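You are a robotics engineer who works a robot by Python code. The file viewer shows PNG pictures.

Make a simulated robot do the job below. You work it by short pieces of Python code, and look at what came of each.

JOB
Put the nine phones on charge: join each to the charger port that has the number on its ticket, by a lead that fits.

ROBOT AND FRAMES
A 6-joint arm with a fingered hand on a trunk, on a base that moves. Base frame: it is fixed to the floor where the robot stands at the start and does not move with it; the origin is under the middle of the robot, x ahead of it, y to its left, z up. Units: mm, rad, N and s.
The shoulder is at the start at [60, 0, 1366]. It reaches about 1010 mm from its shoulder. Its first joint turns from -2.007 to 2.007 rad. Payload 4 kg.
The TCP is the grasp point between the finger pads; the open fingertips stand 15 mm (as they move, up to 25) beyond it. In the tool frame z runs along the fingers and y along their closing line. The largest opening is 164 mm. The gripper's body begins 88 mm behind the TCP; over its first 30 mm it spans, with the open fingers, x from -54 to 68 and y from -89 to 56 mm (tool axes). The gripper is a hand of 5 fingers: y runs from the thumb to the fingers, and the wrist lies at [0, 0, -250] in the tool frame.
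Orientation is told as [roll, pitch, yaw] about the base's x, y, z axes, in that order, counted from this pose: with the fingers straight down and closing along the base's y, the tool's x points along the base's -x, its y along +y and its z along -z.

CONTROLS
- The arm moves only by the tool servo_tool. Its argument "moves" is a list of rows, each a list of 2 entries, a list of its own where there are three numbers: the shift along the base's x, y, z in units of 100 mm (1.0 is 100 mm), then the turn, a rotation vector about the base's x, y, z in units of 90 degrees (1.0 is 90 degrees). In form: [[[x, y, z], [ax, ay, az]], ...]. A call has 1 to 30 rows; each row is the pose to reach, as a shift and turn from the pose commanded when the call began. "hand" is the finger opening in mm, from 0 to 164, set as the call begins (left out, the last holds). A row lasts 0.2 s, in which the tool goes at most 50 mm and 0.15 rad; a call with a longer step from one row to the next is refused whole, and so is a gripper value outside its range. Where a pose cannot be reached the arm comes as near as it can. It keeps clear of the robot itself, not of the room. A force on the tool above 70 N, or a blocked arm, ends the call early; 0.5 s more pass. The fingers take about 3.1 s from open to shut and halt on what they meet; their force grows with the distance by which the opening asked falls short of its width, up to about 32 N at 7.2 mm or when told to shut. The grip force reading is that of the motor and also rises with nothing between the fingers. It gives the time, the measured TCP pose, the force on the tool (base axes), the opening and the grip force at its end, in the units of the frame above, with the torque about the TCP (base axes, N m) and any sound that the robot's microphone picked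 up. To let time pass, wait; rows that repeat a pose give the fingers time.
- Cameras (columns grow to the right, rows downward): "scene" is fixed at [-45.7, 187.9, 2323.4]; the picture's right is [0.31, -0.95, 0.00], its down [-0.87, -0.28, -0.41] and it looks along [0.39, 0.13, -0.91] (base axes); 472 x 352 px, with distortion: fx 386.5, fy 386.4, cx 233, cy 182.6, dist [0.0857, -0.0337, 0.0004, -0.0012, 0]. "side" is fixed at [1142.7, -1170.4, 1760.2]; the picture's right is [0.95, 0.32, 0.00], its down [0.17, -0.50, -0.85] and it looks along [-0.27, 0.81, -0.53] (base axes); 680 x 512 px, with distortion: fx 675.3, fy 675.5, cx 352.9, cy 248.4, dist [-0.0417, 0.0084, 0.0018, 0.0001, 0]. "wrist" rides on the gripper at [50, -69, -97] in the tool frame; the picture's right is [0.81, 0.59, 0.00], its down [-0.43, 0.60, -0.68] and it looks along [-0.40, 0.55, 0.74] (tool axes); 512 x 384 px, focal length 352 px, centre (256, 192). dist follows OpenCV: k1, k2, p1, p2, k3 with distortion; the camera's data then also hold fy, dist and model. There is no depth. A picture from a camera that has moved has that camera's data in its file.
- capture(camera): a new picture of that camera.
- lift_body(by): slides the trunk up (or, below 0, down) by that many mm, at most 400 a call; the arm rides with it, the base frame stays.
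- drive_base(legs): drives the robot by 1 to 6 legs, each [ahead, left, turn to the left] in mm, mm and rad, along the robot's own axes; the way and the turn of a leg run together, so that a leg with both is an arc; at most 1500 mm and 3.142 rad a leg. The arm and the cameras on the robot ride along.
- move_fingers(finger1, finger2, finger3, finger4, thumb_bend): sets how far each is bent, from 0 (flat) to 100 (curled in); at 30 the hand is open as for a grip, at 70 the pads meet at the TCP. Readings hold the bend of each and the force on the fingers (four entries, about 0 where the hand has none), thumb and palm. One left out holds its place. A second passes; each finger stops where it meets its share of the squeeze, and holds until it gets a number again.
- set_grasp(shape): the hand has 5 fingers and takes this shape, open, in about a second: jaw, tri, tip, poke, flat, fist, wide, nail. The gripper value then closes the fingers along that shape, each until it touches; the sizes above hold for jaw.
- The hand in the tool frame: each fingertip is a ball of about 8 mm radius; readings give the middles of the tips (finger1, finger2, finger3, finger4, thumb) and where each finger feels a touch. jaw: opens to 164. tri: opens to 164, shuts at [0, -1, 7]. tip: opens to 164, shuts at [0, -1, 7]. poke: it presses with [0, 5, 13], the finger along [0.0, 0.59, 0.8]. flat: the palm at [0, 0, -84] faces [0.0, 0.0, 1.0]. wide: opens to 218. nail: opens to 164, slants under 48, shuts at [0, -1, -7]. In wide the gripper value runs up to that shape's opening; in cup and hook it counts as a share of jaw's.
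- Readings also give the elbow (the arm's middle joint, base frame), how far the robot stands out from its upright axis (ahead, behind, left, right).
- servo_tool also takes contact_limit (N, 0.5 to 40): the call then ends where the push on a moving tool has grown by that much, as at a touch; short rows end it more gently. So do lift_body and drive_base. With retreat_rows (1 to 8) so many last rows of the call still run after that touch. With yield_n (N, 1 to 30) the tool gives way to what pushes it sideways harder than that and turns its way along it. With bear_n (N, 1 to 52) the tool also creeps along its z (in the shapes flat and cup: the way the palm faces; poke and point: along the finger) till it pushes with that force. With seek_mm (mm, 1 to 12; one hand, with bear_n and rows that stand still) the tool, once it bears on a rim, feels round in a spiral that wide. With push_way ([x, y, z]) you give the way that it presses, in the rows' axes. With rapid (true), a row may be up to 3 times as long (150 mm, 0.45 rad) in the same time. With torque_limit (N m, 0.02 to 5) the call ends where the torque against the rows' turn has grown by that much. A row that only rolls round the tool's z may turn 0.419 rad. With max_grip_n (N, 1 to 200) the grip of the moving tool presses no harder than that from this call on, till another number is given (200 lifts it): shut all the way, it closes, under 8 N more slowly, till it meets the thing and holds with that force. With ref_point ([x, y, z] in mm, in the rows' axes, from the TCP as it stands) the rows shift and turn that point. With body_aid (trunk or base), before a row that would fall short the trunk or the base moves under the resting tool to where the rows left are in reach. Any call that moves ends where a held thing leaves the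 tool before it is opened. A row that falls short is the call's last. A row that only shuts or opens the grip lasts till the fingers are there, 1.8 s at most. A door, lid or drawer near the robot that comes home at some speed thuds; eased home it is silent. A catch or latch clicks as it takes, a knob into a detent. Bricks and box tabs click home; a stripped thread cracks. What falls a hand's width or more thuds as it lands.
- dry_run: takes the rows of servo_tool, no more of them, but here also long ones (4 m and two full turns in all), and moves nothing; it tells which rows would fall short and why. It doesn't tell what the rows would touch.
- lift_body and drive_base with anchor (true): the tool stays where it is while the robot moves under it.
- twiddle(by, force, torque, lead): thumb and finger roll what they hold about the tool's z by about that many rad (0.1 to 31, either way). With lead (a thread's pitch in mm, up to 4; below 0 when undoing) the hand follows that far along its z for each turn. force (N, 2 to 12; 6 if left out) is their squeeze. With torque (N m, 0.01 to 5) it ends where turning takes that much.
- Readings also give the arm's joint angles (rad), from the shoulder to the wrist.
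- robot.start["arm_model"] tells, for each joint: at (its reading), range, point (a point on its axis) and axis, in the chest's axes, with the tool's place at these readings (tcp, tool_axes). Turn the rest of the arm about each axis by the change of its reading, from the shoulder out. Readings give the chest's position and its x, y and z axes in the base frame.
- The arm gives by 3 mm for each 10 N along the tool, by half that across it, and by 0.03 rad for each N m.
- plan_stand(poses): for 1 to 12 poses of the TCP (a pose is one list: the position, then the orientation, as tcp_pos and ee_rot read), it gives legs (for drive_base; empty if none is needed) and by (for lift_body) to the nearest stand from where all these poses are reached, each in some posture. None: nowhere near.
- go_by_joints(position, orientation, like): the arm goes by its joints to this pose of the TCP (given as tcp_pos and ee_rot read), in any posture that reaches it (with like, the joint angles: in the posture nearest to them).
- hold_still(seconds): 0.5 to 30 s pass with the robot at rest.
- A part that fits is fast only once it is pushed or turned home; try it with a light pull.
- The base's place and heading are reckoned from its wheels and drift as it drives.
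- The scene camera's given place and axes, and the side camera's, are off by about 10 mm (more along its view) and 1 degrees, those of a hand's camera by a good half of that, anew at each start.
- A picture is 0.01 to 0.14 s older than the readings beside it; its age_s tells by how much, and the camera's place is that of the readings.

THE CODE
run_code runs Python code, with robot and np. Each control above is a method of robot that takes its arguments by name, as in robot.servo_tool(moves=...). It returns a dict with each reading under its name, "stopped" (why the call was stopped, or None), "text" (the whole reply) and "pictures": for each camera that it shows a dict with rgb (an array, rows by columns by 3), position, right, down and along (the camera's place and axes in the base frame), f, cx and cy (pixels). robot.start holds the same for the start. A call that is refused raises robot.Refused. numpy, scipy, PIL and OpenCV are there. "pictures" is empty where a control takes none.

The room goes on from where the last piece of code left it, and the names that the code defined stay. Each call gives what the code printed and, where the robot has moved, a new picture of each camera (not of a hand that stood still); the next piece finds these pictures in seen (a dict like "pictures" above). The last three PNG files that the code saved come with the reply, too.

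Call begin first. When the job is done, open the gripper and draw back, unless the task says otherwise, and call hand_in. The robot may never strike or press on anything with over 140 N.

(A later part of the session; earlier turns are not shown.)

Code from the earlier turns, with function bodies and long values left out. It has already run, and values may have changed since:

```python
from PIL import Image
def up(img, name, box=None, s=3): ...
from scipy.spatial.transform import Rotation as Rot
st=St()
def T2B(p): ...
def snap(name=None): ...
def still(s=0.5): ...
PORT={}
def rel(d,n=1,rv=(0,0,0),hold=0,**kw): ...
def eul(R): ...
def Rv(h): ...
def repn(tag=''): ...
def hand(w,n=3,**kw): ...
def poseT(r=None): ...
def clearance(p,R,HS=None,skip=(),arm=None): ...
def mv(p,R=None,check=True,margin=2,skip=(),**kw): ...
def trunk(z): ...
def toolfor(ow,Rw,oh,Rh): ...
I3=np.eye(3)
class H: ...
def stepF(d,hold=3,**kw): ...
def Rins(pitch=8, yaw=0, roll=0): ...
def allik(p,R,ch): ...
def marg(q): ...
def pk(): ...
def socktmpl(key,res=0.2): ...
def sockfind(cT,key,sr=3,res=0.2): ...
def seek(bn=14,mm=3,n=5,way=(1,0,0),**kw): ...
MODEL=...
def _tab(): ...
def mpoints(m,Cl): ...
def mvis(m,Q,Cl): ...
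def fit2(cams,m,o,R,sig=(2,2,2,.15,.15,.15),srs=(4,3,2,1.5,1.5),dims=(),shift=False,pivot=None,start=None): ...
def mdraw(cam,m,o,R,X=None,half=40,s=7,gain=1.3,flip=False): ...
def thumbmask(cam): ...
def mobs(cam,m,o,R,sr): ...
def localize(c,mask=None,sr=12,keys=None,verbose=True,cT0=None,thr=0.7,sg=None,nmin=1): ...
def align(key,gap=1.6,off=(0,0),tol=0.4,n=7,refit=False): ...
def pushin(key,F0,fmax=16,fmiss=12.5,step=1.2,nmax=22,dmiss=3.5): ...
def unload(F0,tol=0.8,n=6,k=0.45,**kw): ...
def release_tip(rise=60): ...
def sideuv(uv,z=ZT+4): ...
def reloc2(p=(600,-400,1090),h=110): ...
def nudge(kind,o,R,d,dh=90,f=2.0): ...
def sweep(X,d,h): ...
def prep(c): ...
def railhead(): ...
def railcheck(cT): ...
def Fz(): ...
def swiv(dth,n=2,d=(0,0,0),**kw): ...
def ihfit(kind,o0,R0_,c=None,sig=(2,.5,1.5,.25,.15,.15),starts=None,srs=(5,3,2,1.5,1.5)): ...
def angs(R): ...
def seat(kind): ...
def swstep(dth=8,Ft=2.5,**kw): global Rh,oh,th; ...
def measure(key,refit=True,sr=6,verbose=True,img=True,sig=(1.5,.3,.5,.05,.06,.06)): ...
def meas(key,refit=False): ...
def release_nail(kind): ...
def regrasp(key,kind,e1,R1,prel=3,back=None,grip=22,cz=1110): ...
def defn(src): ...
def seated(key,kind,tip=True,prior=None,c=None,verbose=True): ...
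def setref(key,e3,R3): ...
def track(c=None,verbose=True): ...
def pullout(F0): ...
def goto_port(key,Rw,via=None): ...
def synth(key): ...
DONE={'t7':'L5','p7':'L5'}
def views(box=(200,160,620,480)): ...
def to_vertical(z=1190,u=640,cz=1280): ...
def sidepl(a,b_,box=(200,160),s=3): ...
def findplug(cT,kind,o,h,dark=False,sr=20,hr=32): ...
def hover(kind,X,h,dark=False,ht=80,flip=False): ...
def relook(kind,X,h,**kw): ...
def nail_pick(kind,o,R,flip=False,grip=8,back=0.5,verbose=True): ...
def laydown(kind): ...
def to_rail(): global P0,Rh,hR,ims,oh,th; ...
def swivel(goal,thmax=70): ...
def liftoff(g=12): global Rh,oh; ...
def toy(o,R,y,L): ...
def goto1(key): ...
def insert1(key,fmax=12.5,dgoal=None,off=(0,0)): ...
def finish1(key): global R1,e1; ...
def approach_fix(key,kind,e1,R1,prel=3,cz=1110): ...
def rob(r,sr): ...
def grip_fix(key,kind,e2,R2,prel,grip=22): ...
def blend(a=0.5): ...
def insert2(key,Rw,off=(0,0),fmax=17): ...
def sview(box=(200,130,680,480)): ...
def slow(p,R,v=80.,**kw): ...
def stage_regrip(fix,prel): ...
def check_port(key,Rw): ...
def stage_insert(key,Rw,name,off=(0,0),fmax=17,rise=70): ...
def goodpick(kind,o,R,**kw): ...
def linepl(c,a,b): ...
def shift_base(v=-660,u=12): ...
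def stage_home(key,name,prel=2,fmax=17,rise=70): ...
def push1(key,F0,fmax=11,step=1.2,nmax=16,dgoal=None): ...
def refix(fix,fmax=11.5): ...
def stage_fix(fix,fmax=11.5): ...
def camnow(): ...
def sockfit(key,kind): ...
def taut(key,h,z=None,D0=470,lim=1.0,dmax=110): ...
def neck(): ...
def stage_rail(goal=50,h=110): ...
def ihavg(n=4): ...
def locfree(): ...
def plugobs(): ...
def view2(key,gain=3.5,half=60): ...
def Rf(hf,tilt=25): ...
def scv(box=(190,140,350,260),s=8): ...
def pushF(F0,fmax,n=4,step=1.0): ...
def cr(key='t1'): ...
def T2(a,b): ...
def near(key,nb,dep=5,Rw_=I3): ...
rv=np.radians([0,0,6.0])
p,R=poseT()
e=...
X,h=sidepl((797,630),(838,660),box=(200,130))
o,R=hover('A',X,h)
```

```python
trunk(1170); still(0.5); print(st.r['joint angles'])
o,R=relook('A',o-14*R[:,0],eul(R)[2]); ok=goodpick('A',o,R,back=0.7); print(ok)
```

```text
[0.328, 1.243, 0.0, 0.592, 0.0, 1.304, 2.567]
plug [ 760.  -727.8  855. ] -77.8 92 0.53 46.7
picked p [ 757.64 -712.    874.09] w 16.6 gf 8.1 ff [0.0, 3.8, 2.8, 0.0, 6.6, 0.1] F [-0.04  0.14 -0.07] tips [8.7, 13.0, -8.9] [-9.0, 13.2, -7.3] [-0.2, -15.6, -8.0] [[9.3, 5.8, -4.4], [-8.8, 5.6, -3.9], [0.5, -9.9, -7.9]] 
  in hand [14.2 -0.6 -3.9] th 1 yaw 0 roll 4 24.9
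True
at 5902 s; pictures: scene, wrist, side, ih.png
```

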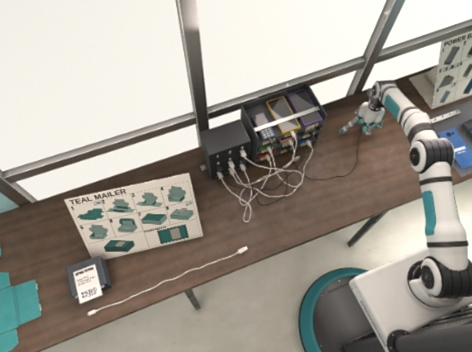

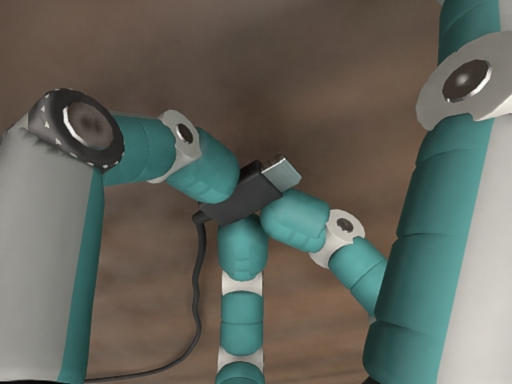

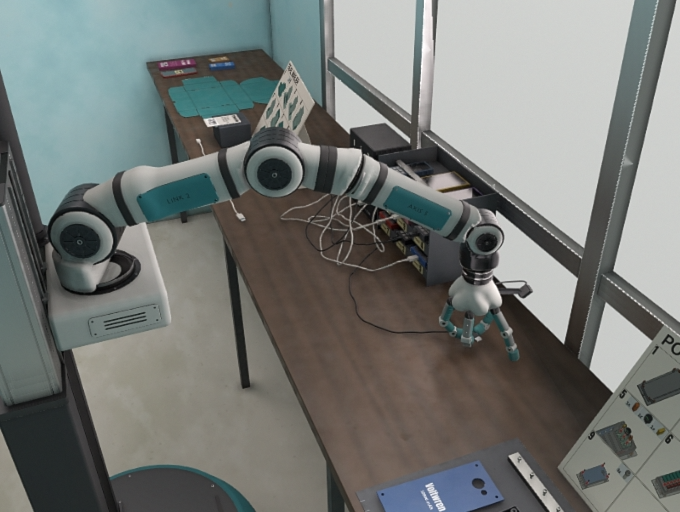

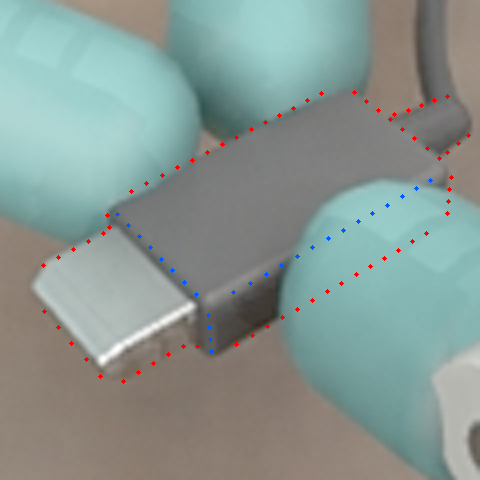

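```python
slow([750,-700,915],Rv(-30),v=60); slow([745,-690,915],Rv(25),v=60); a=snap()['rgb'].copy(); slow([690,-640,1000],Rv(5),v=70); trunk(1280); slow([660,-560,1105],Rv(5),v=70); print(Fz()); repn('')
Image.fromarray(np.hstack([a,snap()['rgb']])).save('w.png')
to_rail(); swivel(56); liftoff(); ihbest(10); sc=sview()
```

```text
[ 0.36  1.25 -0.8 ]
 p [ 659.45 -561.18 1104.09] w 15.6 gf 8.5 ff [0.0, 4.5, 3.7, 0.0, 8.2, 0.0] F [ 0.36  1.25 -0.8 ] tips [9.0, 11.6, -8.3] [-9.0, 13.2, -7.3] [-0.1, -15.7, -7.9] [[9.1, 5.0, -2.8], [-9.3, 6.4, -3.9], [0.2, -10.4, -6.6]] 
over rail [14.7 -0.7 -2.5] th 2 yaw -0 roll 4 29.6
seated p [ 781.46 -489.61 1063.79] w 16.6 gf 4.0 ff [0.1, 2.9, 2.5, 0.0, 5.5, 0.1] F [-0.45  0.19  4.36] tips [9.7, 11.6, -7.4] [-9.7, 12.7, -7.6] [0.5, -15.3, -7.4] [[8.7, 6.3, -8.5], [-10.2, 5.2, -8.2], [-0.1, -10.0, -8.7]] 
   [14.3  0.4 -4.1] th 4 yaw -3 roll 1 21.0
8 | th 6 yaw 1 roll 3 cen [ 0.3 -0.2 -5.5] sc 25.7 w 16.9 ff [0.0, 2.0, 1.7, 0.1, 3.9] F [-0.3  0.5  1.1] b 20.0
16 | th 13 yaw 0 roll -1 cen [ 0.1  0.2 -5.9] sc 28.7 w 16.9 ff [0.0, 2.6, 1.6, 0.0, 3.9] F [-0.4  0.9  1.6] b 20.0
24 | th 17 yaw -0 roll -6 cen [ 0.4  0.1 -6.8] sc 31.4 w 17.2 ff [0.0, 2.9, 2.2, 0.1, 4.5] F [-0.2  0.3  2.1] b 20.0
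32 | th 25 yaw -2 roll -14 cen [ 0.9 -0.2 -7.8] sc 37.0 w 17.4 ff [0.0, 2.9, 2.2, 0.1, 4.5] F [0.3 0.2 2. ] b 20.0
40 | th 30 yaw 5 roll -7 cen [ 1.   0.7 -8. ] sc 39.0 w 16.9 ff [0.0, 2.5, 0.2, 0.1, 2.0] F [0.3 0.3 0.4] b 18.0
48 | th 38 yaw 5 roll -13 cen [ 1.2  1.2 -8.5] sc 41.1 w 15.9 ff [0.1, 2.6, 0.2, 0.0, 2.0] F [0.2 0.2 0.7] b 17.0
56 | th 45 yaw 7 roll 4 cen [ 1.8  2.  -8.3] sc 33.5 w 15.5 ff [0.1, 3.2, 0.0, 0.1, 2.4] F [0.1 0.4 0.7] b 18.0
64 | th 55 yaw 7 roll -19 cen [ 2.4  1.9 -8.1] sc 34.0 w 15.3 ff [0.1, 3.1, 0.0, 0.1, 2.7] F [-0.2  0.1  0.7] b 19.0
70 | th 60 yaw 8 roll -18 cen [ 3.6  1.3 -9. ] sc 34.0 w 15.3 ff [0.0, 4.0, 0.0, 0.0, 2.7] F [-0.1  0.4  0.8] b 19.0
off p [ 738.46 -491.24 1079.59] w 12.6 gf 11.4 ff [0.1, 9.6, 1.3, 0.0, 9.1, 0.0] F [-0.15 -0.03  0.02] tips [7.8, 12.1, -8.1] [-5.9, 8.4, -11.0] [-0.2, -13.7, -7.6] [[7.8, 6.5, -6.7], [0.5, 7.1, -13.0], [1.9, -8.1, -5.8]] 
   [10.6  0.5  2.2] th 58 yaw 3 roll -18 39.3
   40.8 [10.5  0.6  2.5] th 57 yaw 4 roll -19 [[-9.5, -5.9, 0.9], [-11.0, 9.8, 0.4]]
   40.6 [10.6  0.5  2.2] th 58 yaw 3 roll -18 [[-9.4, -5.9, 0.7], [-10.9, 9.7, -0.1]]
   40.2 [10.6  0.4  2.1] th 58 yaw 3 roll -18 [[-9.3, -6.0, 0.4], [-10.8, 9.7, -0.2]]
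   40.1 [10.6  0.3  2. ] th 58 yaw 3 roll -18 [[-9.2, -6.1, 0.3], [-10.7, 9.6, -0.4]]
   39.2 [10.6  0.3  2. ] th 58 yaw 3 roll -18 [[-9.2, -6.0, 0.4], [-10.8, 9.6, -0.3]]
at 5940 s; pictures: scene, wrist, side, ih.png, ih2.png, side.png
```

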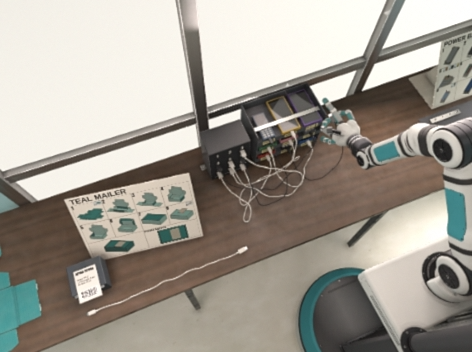

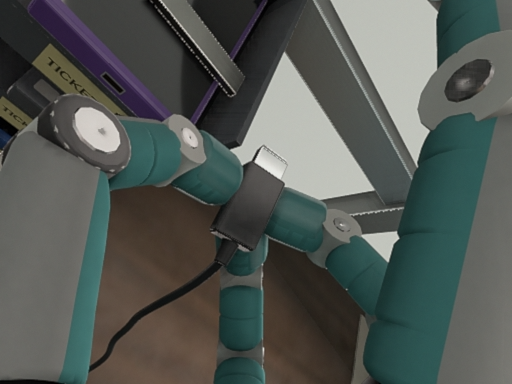

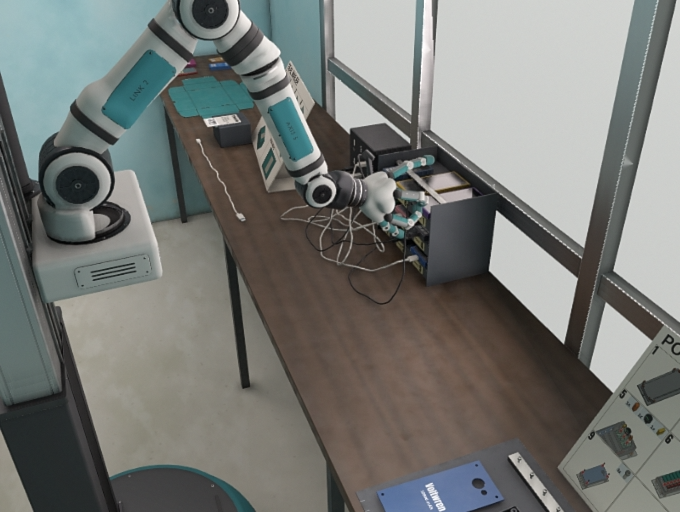

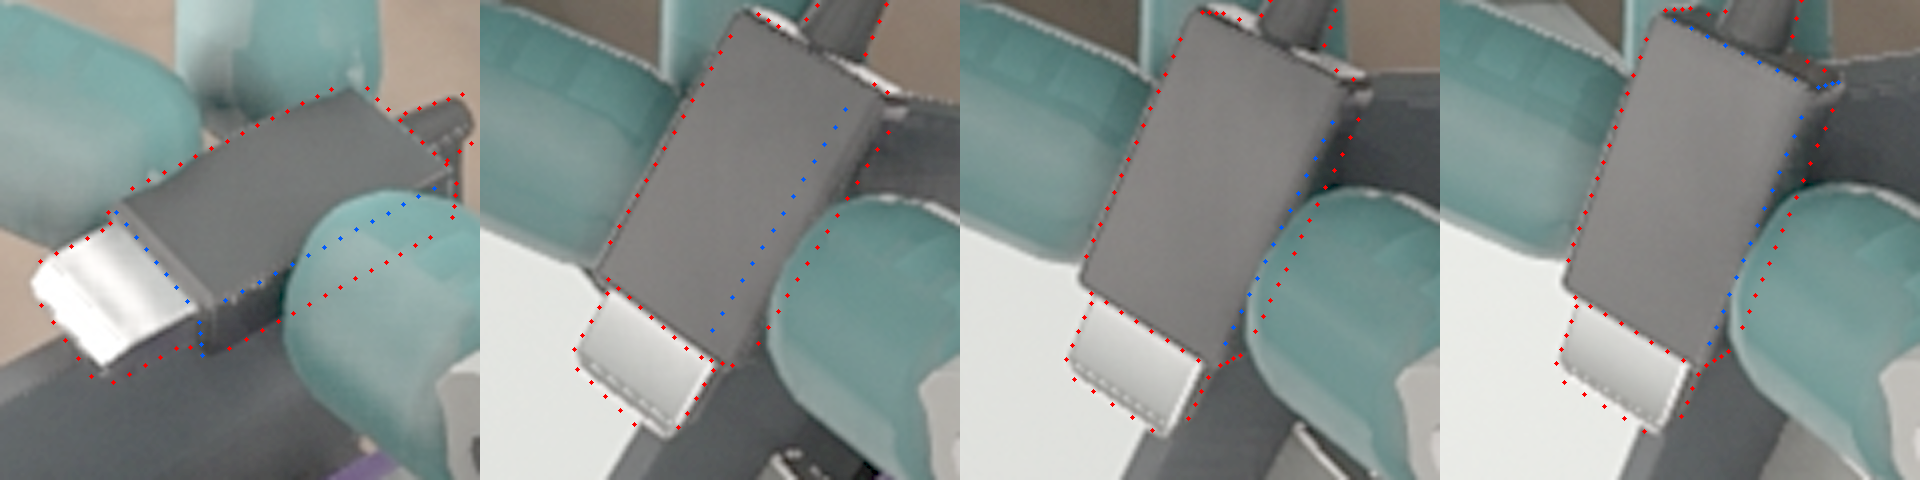

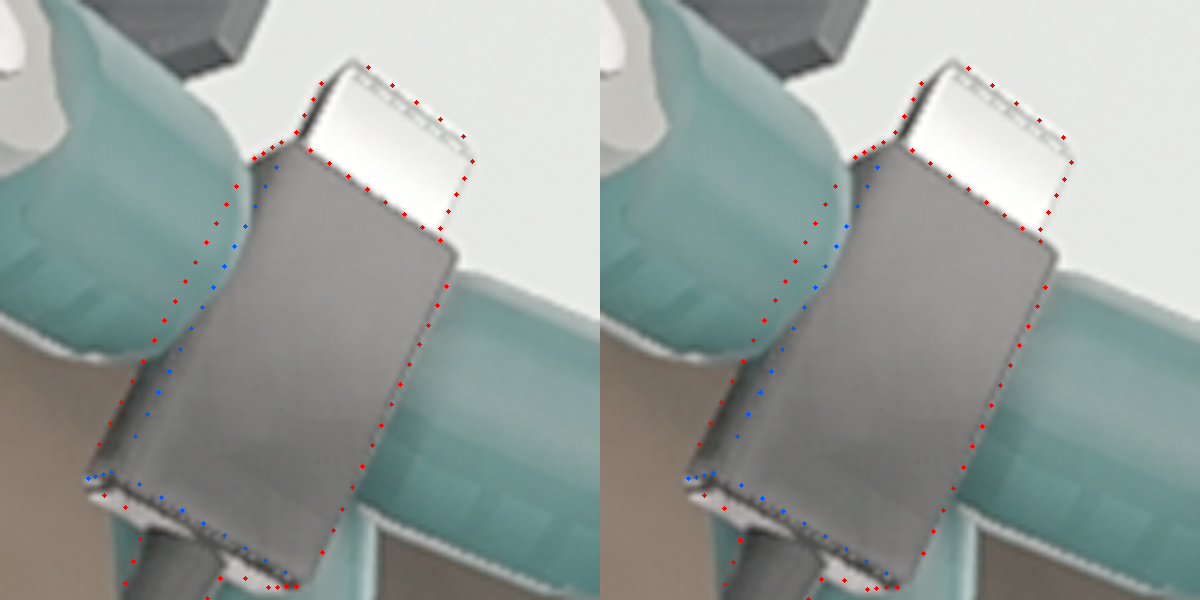

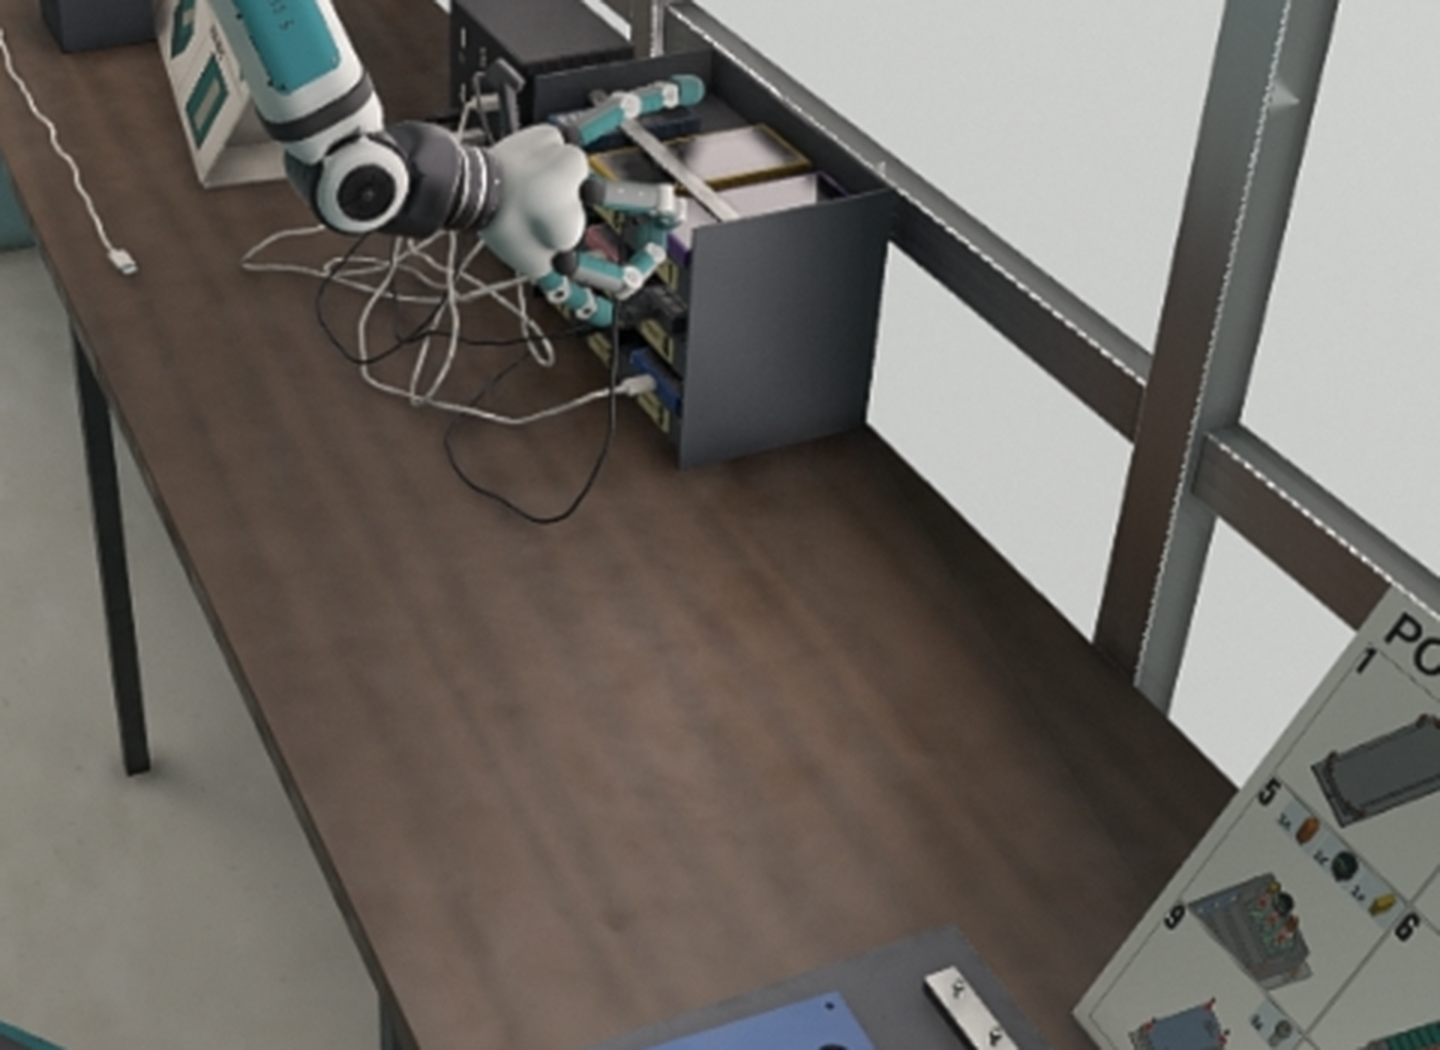

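```python
H.sav=(H.o.copy(),H.R.copy()); raycorr(1.0)
p,R=toolfor(PORT['p1']-[9+20,0,0],I3,H.o,H.R); print(p)
mv([690,-489,1090],poseT()[1]); slow([680,-370,1090],R,v=80); still(0.5); F0=Fz()
slow([680,-220,1085],R,v=70,contact_limit=3); still(0.5); print(Fz()-F0,st.r['stopped']); sc=sview(); a=np.array(Image.open('side.png'))[0:600,200:900]
slow([685,-110,1065],R,v=50,contact_limit=3); still(0.5); print(Fz()-F0,st.r['stopped']); sc=sview(); b=np.array(Image.open('side.png'))[0:600,200:900]; Image.fromarray(np.hstack([a,b])).save('side.png'); repn('')
```

```text
raycorr 1.73 -2.41 [11.5 -0.7  0.8]
[ 733.13  -33.3  1006.37]
[0.06 0.2  0.  ] None
[0.35 0.32 0.09] None
 p [ 683.81 -111.68 1063.29] w 11.4 gf 11.5 ff [0.1, 9.0, 1.7, 0.1, 9.1, 0.0] F [ 0.23  0.16 -0.26] tips [6.9, 13.2, -7.8] [-5.7, 6.8, -11.3] [-0.3, -13.4, -8.3] [[5.6, 8.7, -6.6], [0.0, 6.0, -12.9], [2.1, -7.5, -8.0]]
at 5958 s; pictures: scene, wrist, side, side.png
```

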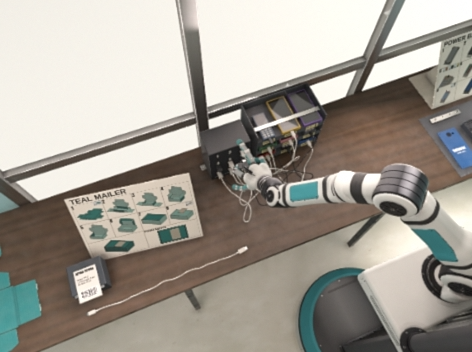

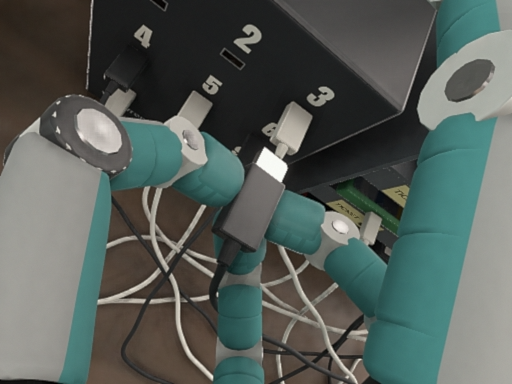

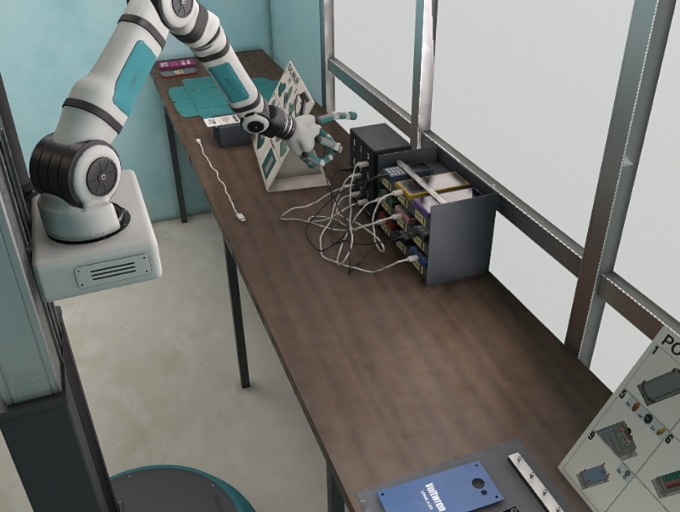

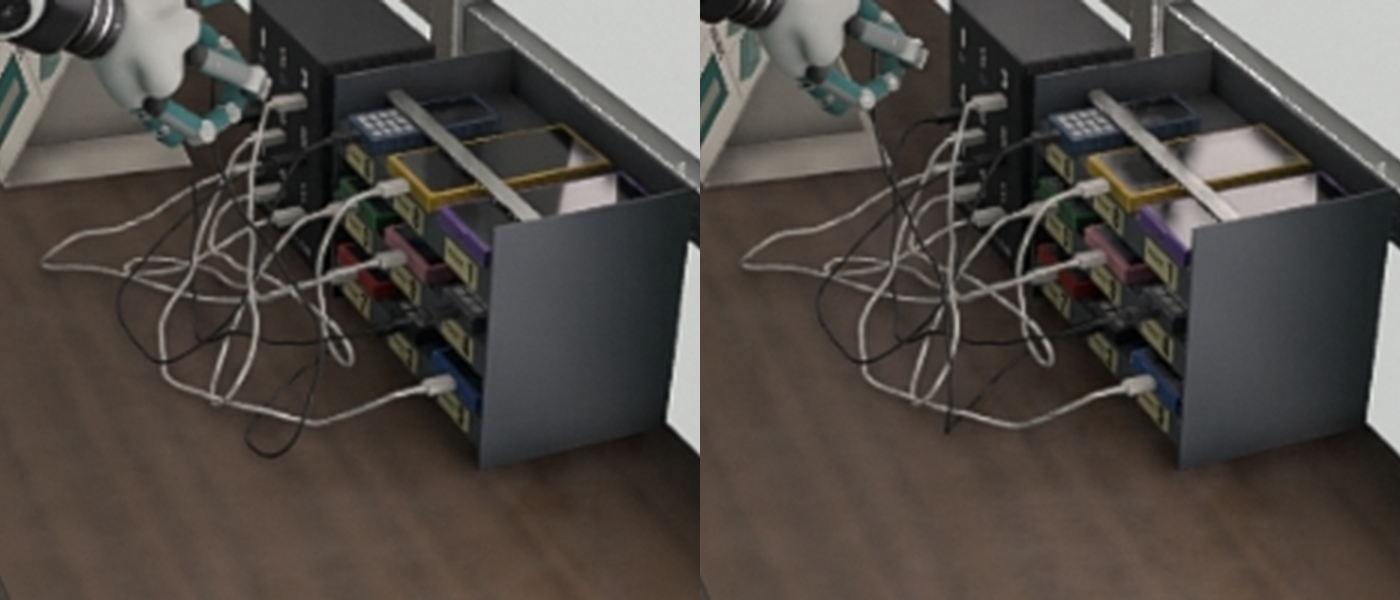

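```python
slow(p+[-25,0,25],R,v=50,contact_limit=3); still(0.5); print(Fz()-F0,st.r['stopped']); mv(p+[0,0,4],R,contact_limit=3); still(0.7); print(Fz()-F0); H.d=None; measure('p1',refit=False,sr=8)
H.sav=(H.o.copy(),H.R.copy()); ihbest(10); raycorr(1.0); measure('p1',refit=False,sr=4,img=False); view2('p1',3.0); repn(''); sc=sview()
```

```text
[0.14 0.06 0.34] None
[0.25 0.03 0.26]
  loc ['p1', 'pd1', 'p2'] rms 0.36 d [-0.49  0.71 -1.53] [-0.   -0.01  0.04]
  tip-socket [-18.29  -1.25   4.1 ] eul [-0.06  0.02  0.08]
   38.9 [11.1  0.4  1. ] th 59 yaw 3 roll -13 [[-11.1, -6.0, -2.7], [-10.5, 9.9, -1.4]]
   38.8 [11.1  0.4  1. ] th 59 yaw 3 roll -13 [[-11.1, -6.0, -2.7], [-10.5, 9.9, -1.4]]
   38.6 [11.1  0.4  1. ] th 59 yaw 3 roll -13 [[-11.1, -6.0, -2.7], [-10.5, 9.9, -1.4]]
   35.0 [10.8  0.7  1.3] th 62 yaw 1 roll -13 [[-10.9, -6.1, -2.8], [-10.8, 9.9, -1.5]]
   34.9 [10.8  0.7  1.3] th 62 yaw 1 roll -13 [[-10.9, -6.1, -2.8], [-10.8, 9.9, -1.5]]
  raycorr 1.75 -1.91 [11.9 -0.7 -0.4]
  loc ['p1', 'pd1', 'p2'] rms 0.32 d [ 0.11 -0.07 -0.15] [-0.   -0.02  0.03]
  tip-socket [-18.97  -1.53   4.74] eul [5.49 1.65 0.4 ]
 p [ 734.55  -34.94 1012.29] w 11.4 gf 12.3 ff [0.0, 9.2, 1.7, 0.0, 9.1, 0.0] F [-0.27 -0.17  0.14] tips [6.9, 13.2, -7.8] [-5.7, 6.8, -11.3] [-0.3, -13.4, -8.3] [[5.2, 8.0, -7.1], [-0.2, 6.6, -13.3], [2.3, -8.2, -7.4]]
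at 5967 s; pictures: scene, wrist, side, ih2.png, ih.png, side.png
```

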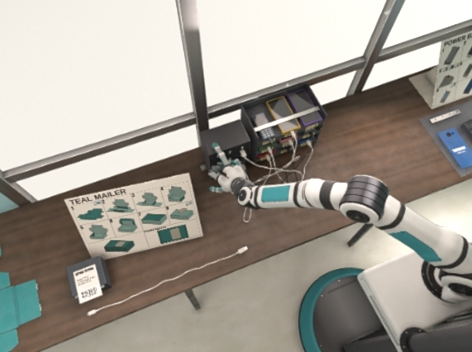

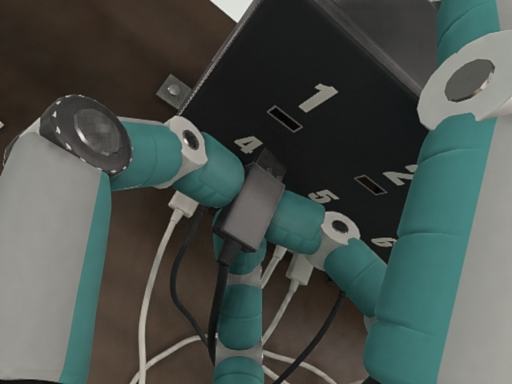

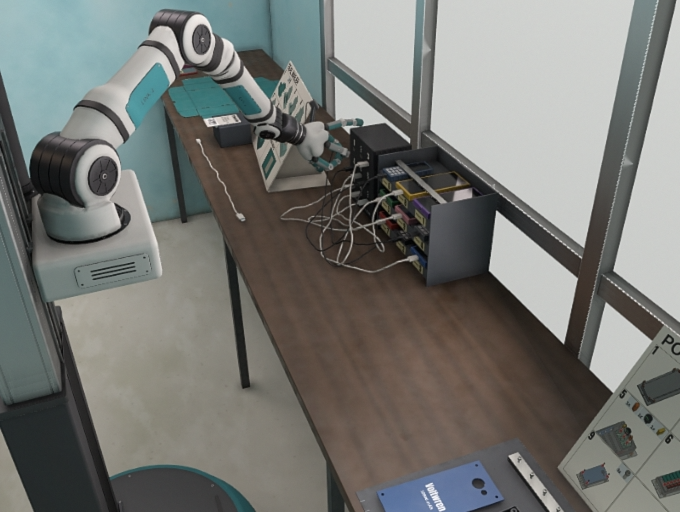

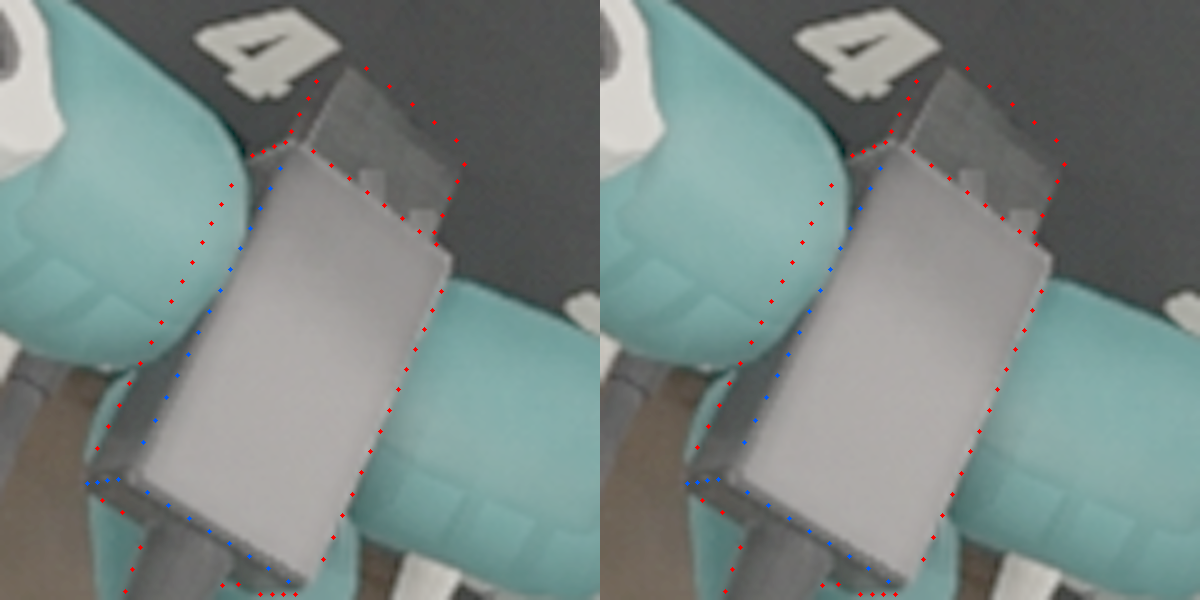

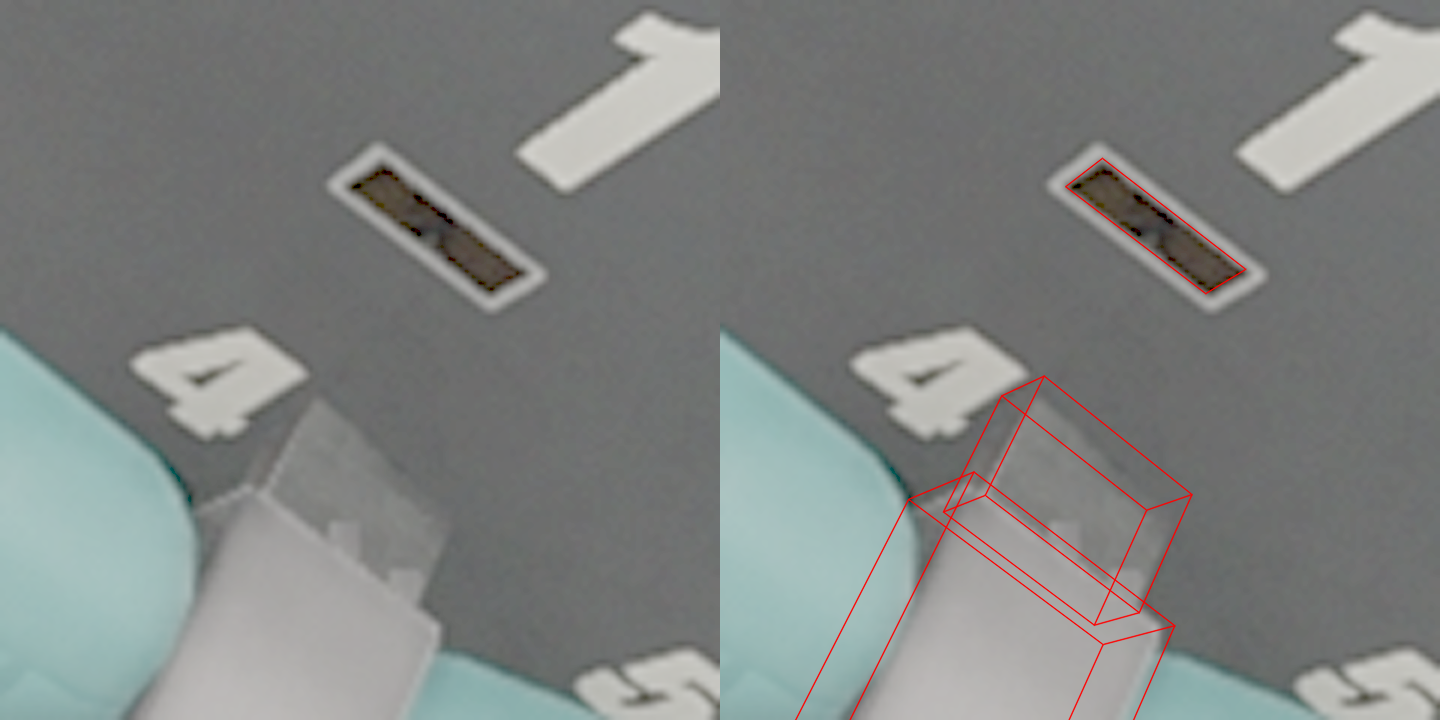

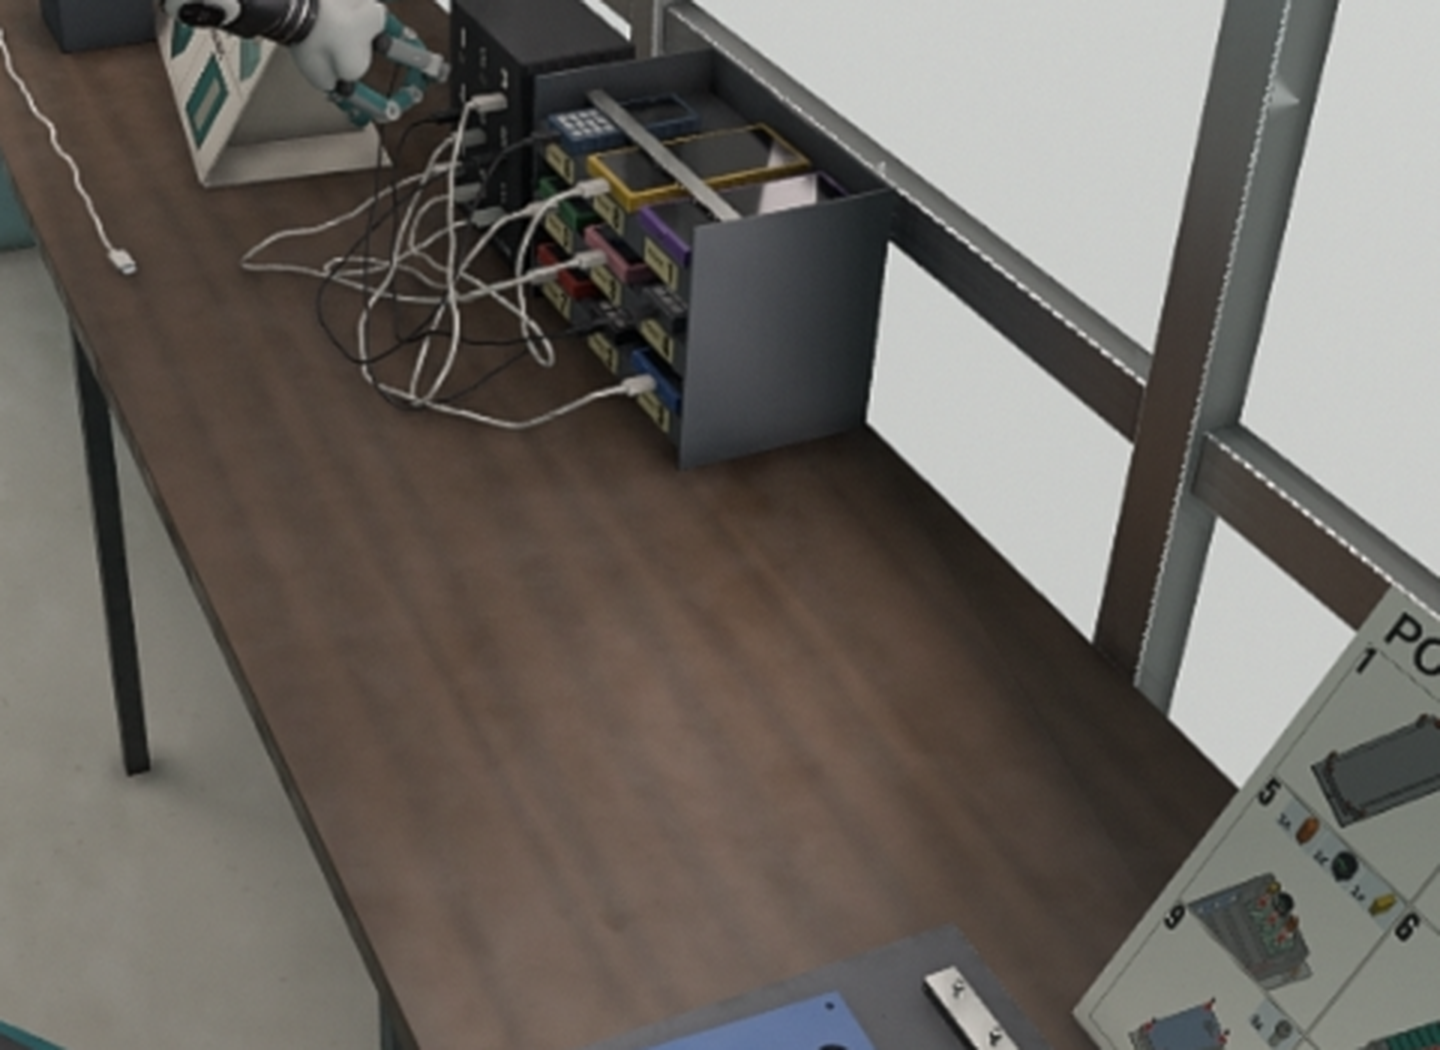

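```python
import inspect
H.bias=np.array([0.5,-0.3,-0.5]); line2('p1'); print(measure('p1',refit=False,sr=4,img=False))
```

```text
loc ['p1', 'pd1', 'p2'] rms 0.41 d [ 0.26 -0.25  0.68] [-0.02 -0.03  0.04]
  tip-socket [-6.38  0.17  0.24] eul [0.48 0.43 0.17]
   align [[-4.3, 0.6, 1.0], [-0.9, 0.8, -0.1], [-1.9, 0.5, 0.5], [-1.8, 0.4, 0.4]]
 p [ 752.03  -33.46 1005.69] w 11.4 gf 12.2 ff [0.1, 9.2, 1.7, 0.0, 9.1, 0.0] F [ 0.15 -0.17 -0.16] tips [6.9, 13.2, -7.8] [-5.7, 6.8, -11.3] [-0.3, -13.4, -8.3] [[4.7, 8.3, -6.5], [-0.5, 5.7, -12.9], [1.8, -8.0, -7.8]] 
  loc ['pd1', 'p2'] rms 0.22 d [ 0.82 -0.3  -0.86] [-0.04 -0.02  0.06]
  tip-socket [-1.83  0.38  0.33] eul [ 0.19  0.03 -0.33]
(array([-1.83,  0.38,  0.33]), array([[ 1.  ,  0.01,  0.  ],
       [-0.01,  1.  , -0.  ],
       [-0.  ,  0.  ,  1.  ]]))
at 5974 s; pictures: scene, wrist, side, ih.png
```

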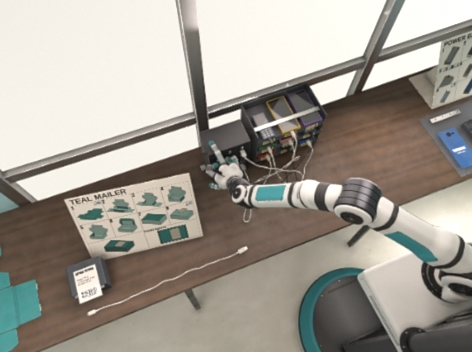

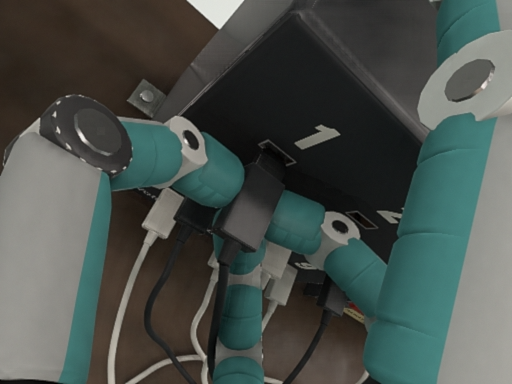

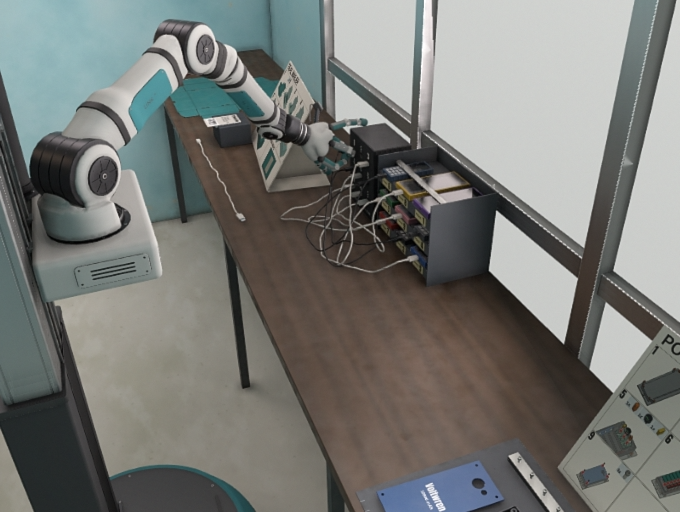

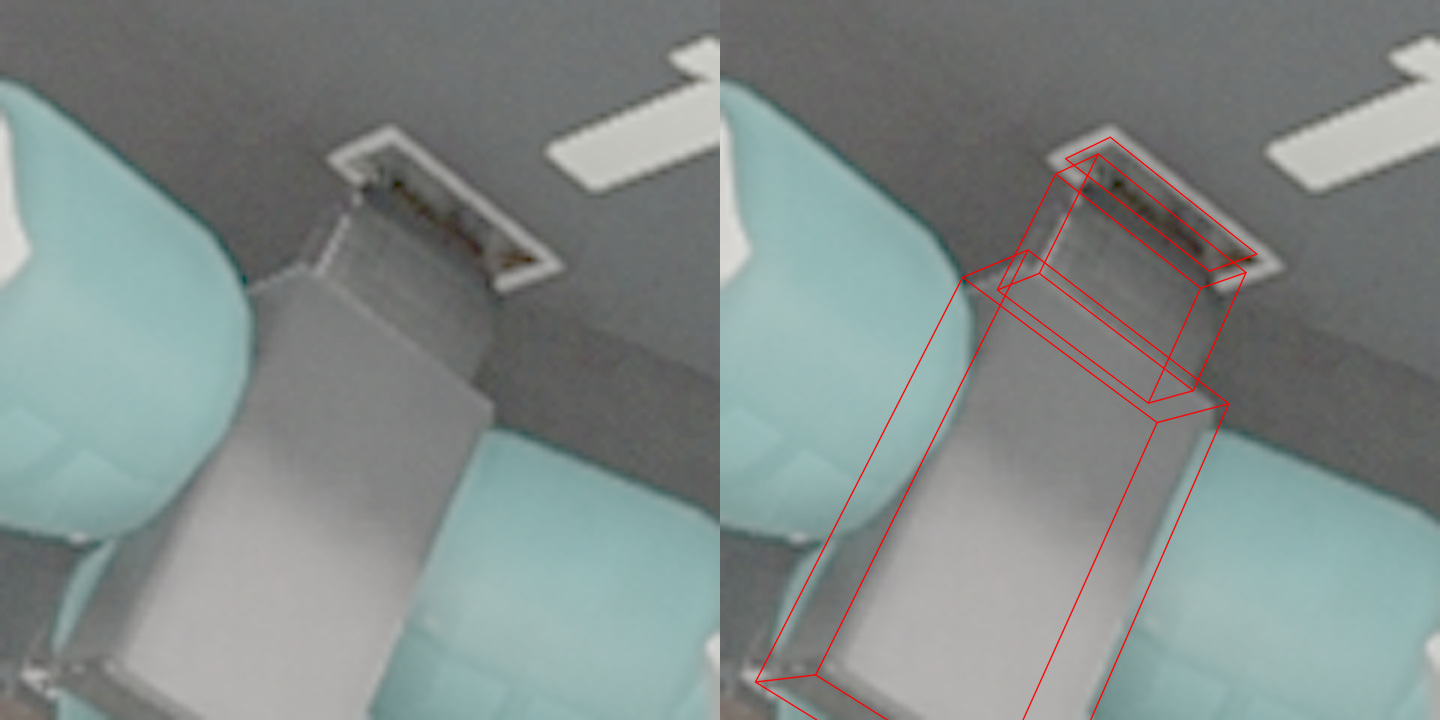

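```python
e,F=push4('p1',H.F0,fmax=5); print(e,F)
```

```text
push -1.2,-0.5,-0.7|-0.5,-0.0,0.1  -0.9,0.2,0.3|-0.4,0.1,0.5  -0.6,0.4,0.5|-1.0,-0.2,-0.1  1.0,0.1,-0.4|-2.5,0.1,-0.6  1.0,0.0,-0.4|-2.6,0.4,-0.6  1.5,0.0,-0.2|-3.9,-0.1,-0.8  2.0,-0.2,-0.8|-3.9,-0.6,-0.0  2.0,0.8,0.4|-4.7,-1.7,0.1  2.4,0.8,0.1|-6.0,-0.4,-0.2
[2.39 0.75 0.08] [-6.01 -0.42 -0.16]
at 5983 s; pictures: scene, wrist, side, ih.png
```

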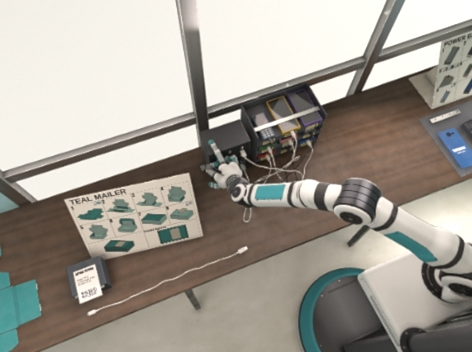

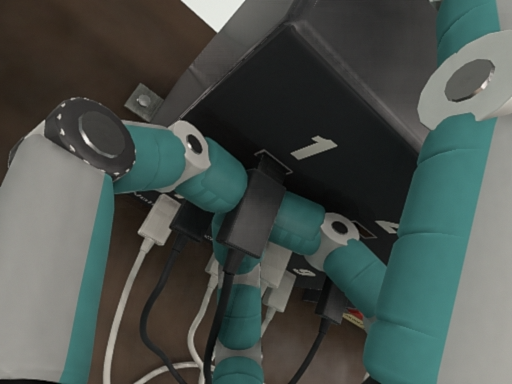

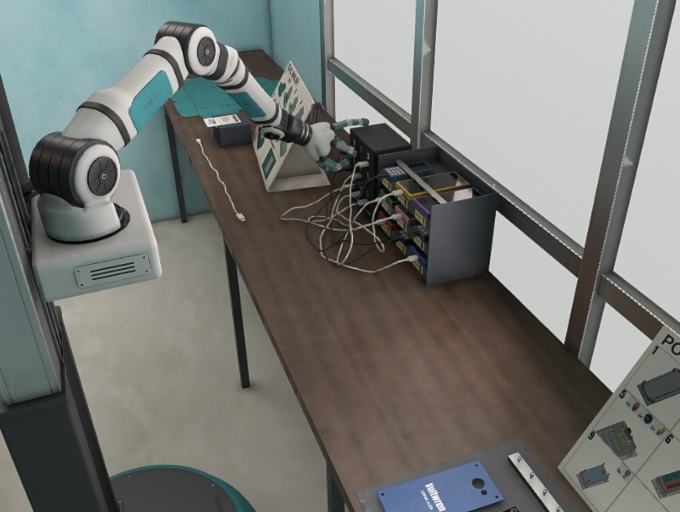

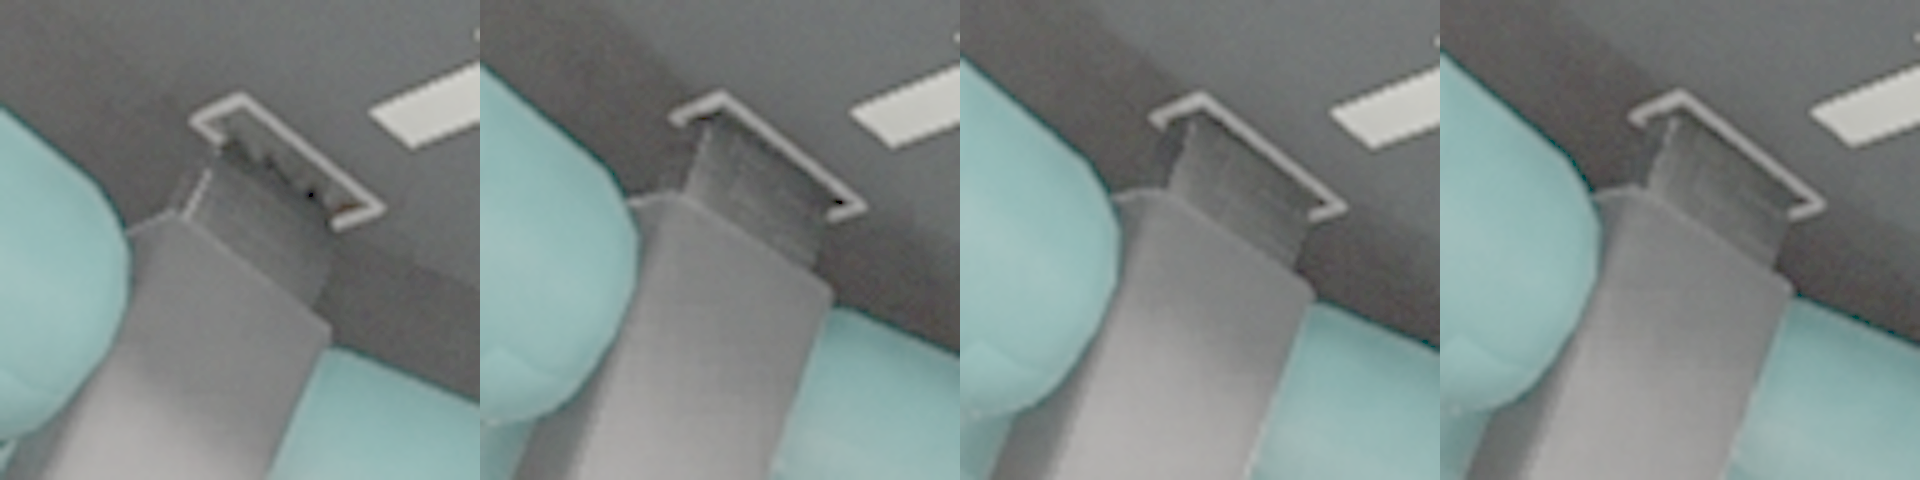

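```python
H.bias=np.zeros(3); im0=sockfit('p1','A'); Image.fromarray(im0).save('ih.png'); print(MODEL['A']['l']+(H.so-PORT['p1'])[0])
```

```text
fit [-6.9 -0.4 -0.4] [ 9.8 -8.1  7.2] 23.2 True
2.064161131604237
at 5983 s; pictures: ih.png
```

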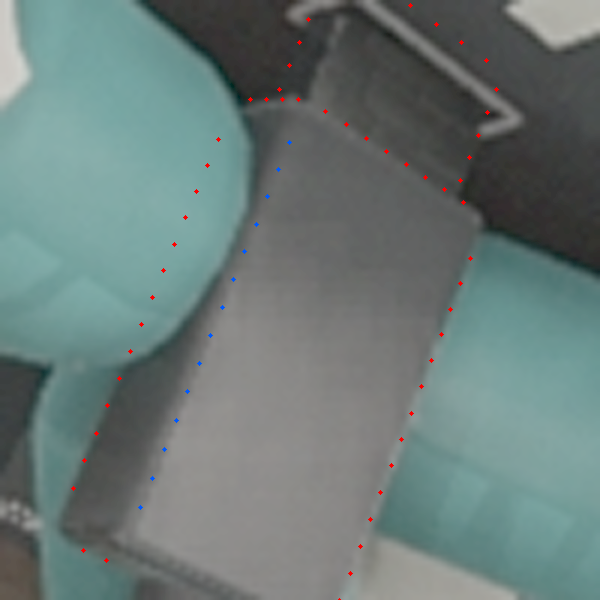

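```python
square('p1',0.8,gt=(0.4,1,1)); im0=sockfit('p1','A'); pushS(H.F0,9); im1=sockfit('p1','A'); print(MODEL['A']['l']+(H.so-PORT['p1'])[0]); Image.fromarray(np.hstack([im0,im1])).save('ih.png')
```

```text
sq [-3.3  5.9 -6.3] [-5.5 -0.7 -0.6]
  fit [-6.2 -0.4  0.1] [4.9 1.7 2.1] 28.5 True
    [-5.8 -1.5 -0.1] [ 755.9  -32.2 1006.6]
    [-7.9 -1.7 -1. ] [ 757.   -32.5 1006.8]
    [-8.8 -1.3 -1.4] [ 757.4  -32.5 1006.6]
    [-9.9 -2.  -1.4] [ 758.9  -33.4 1006.6]
  fit [-5.9 -0.5 -0. ] [ 8.3 -1.8  1.9] 26.9 True
3.089944014087905
at 5988 s; pictures: scene, wrist, side, ih.png
```

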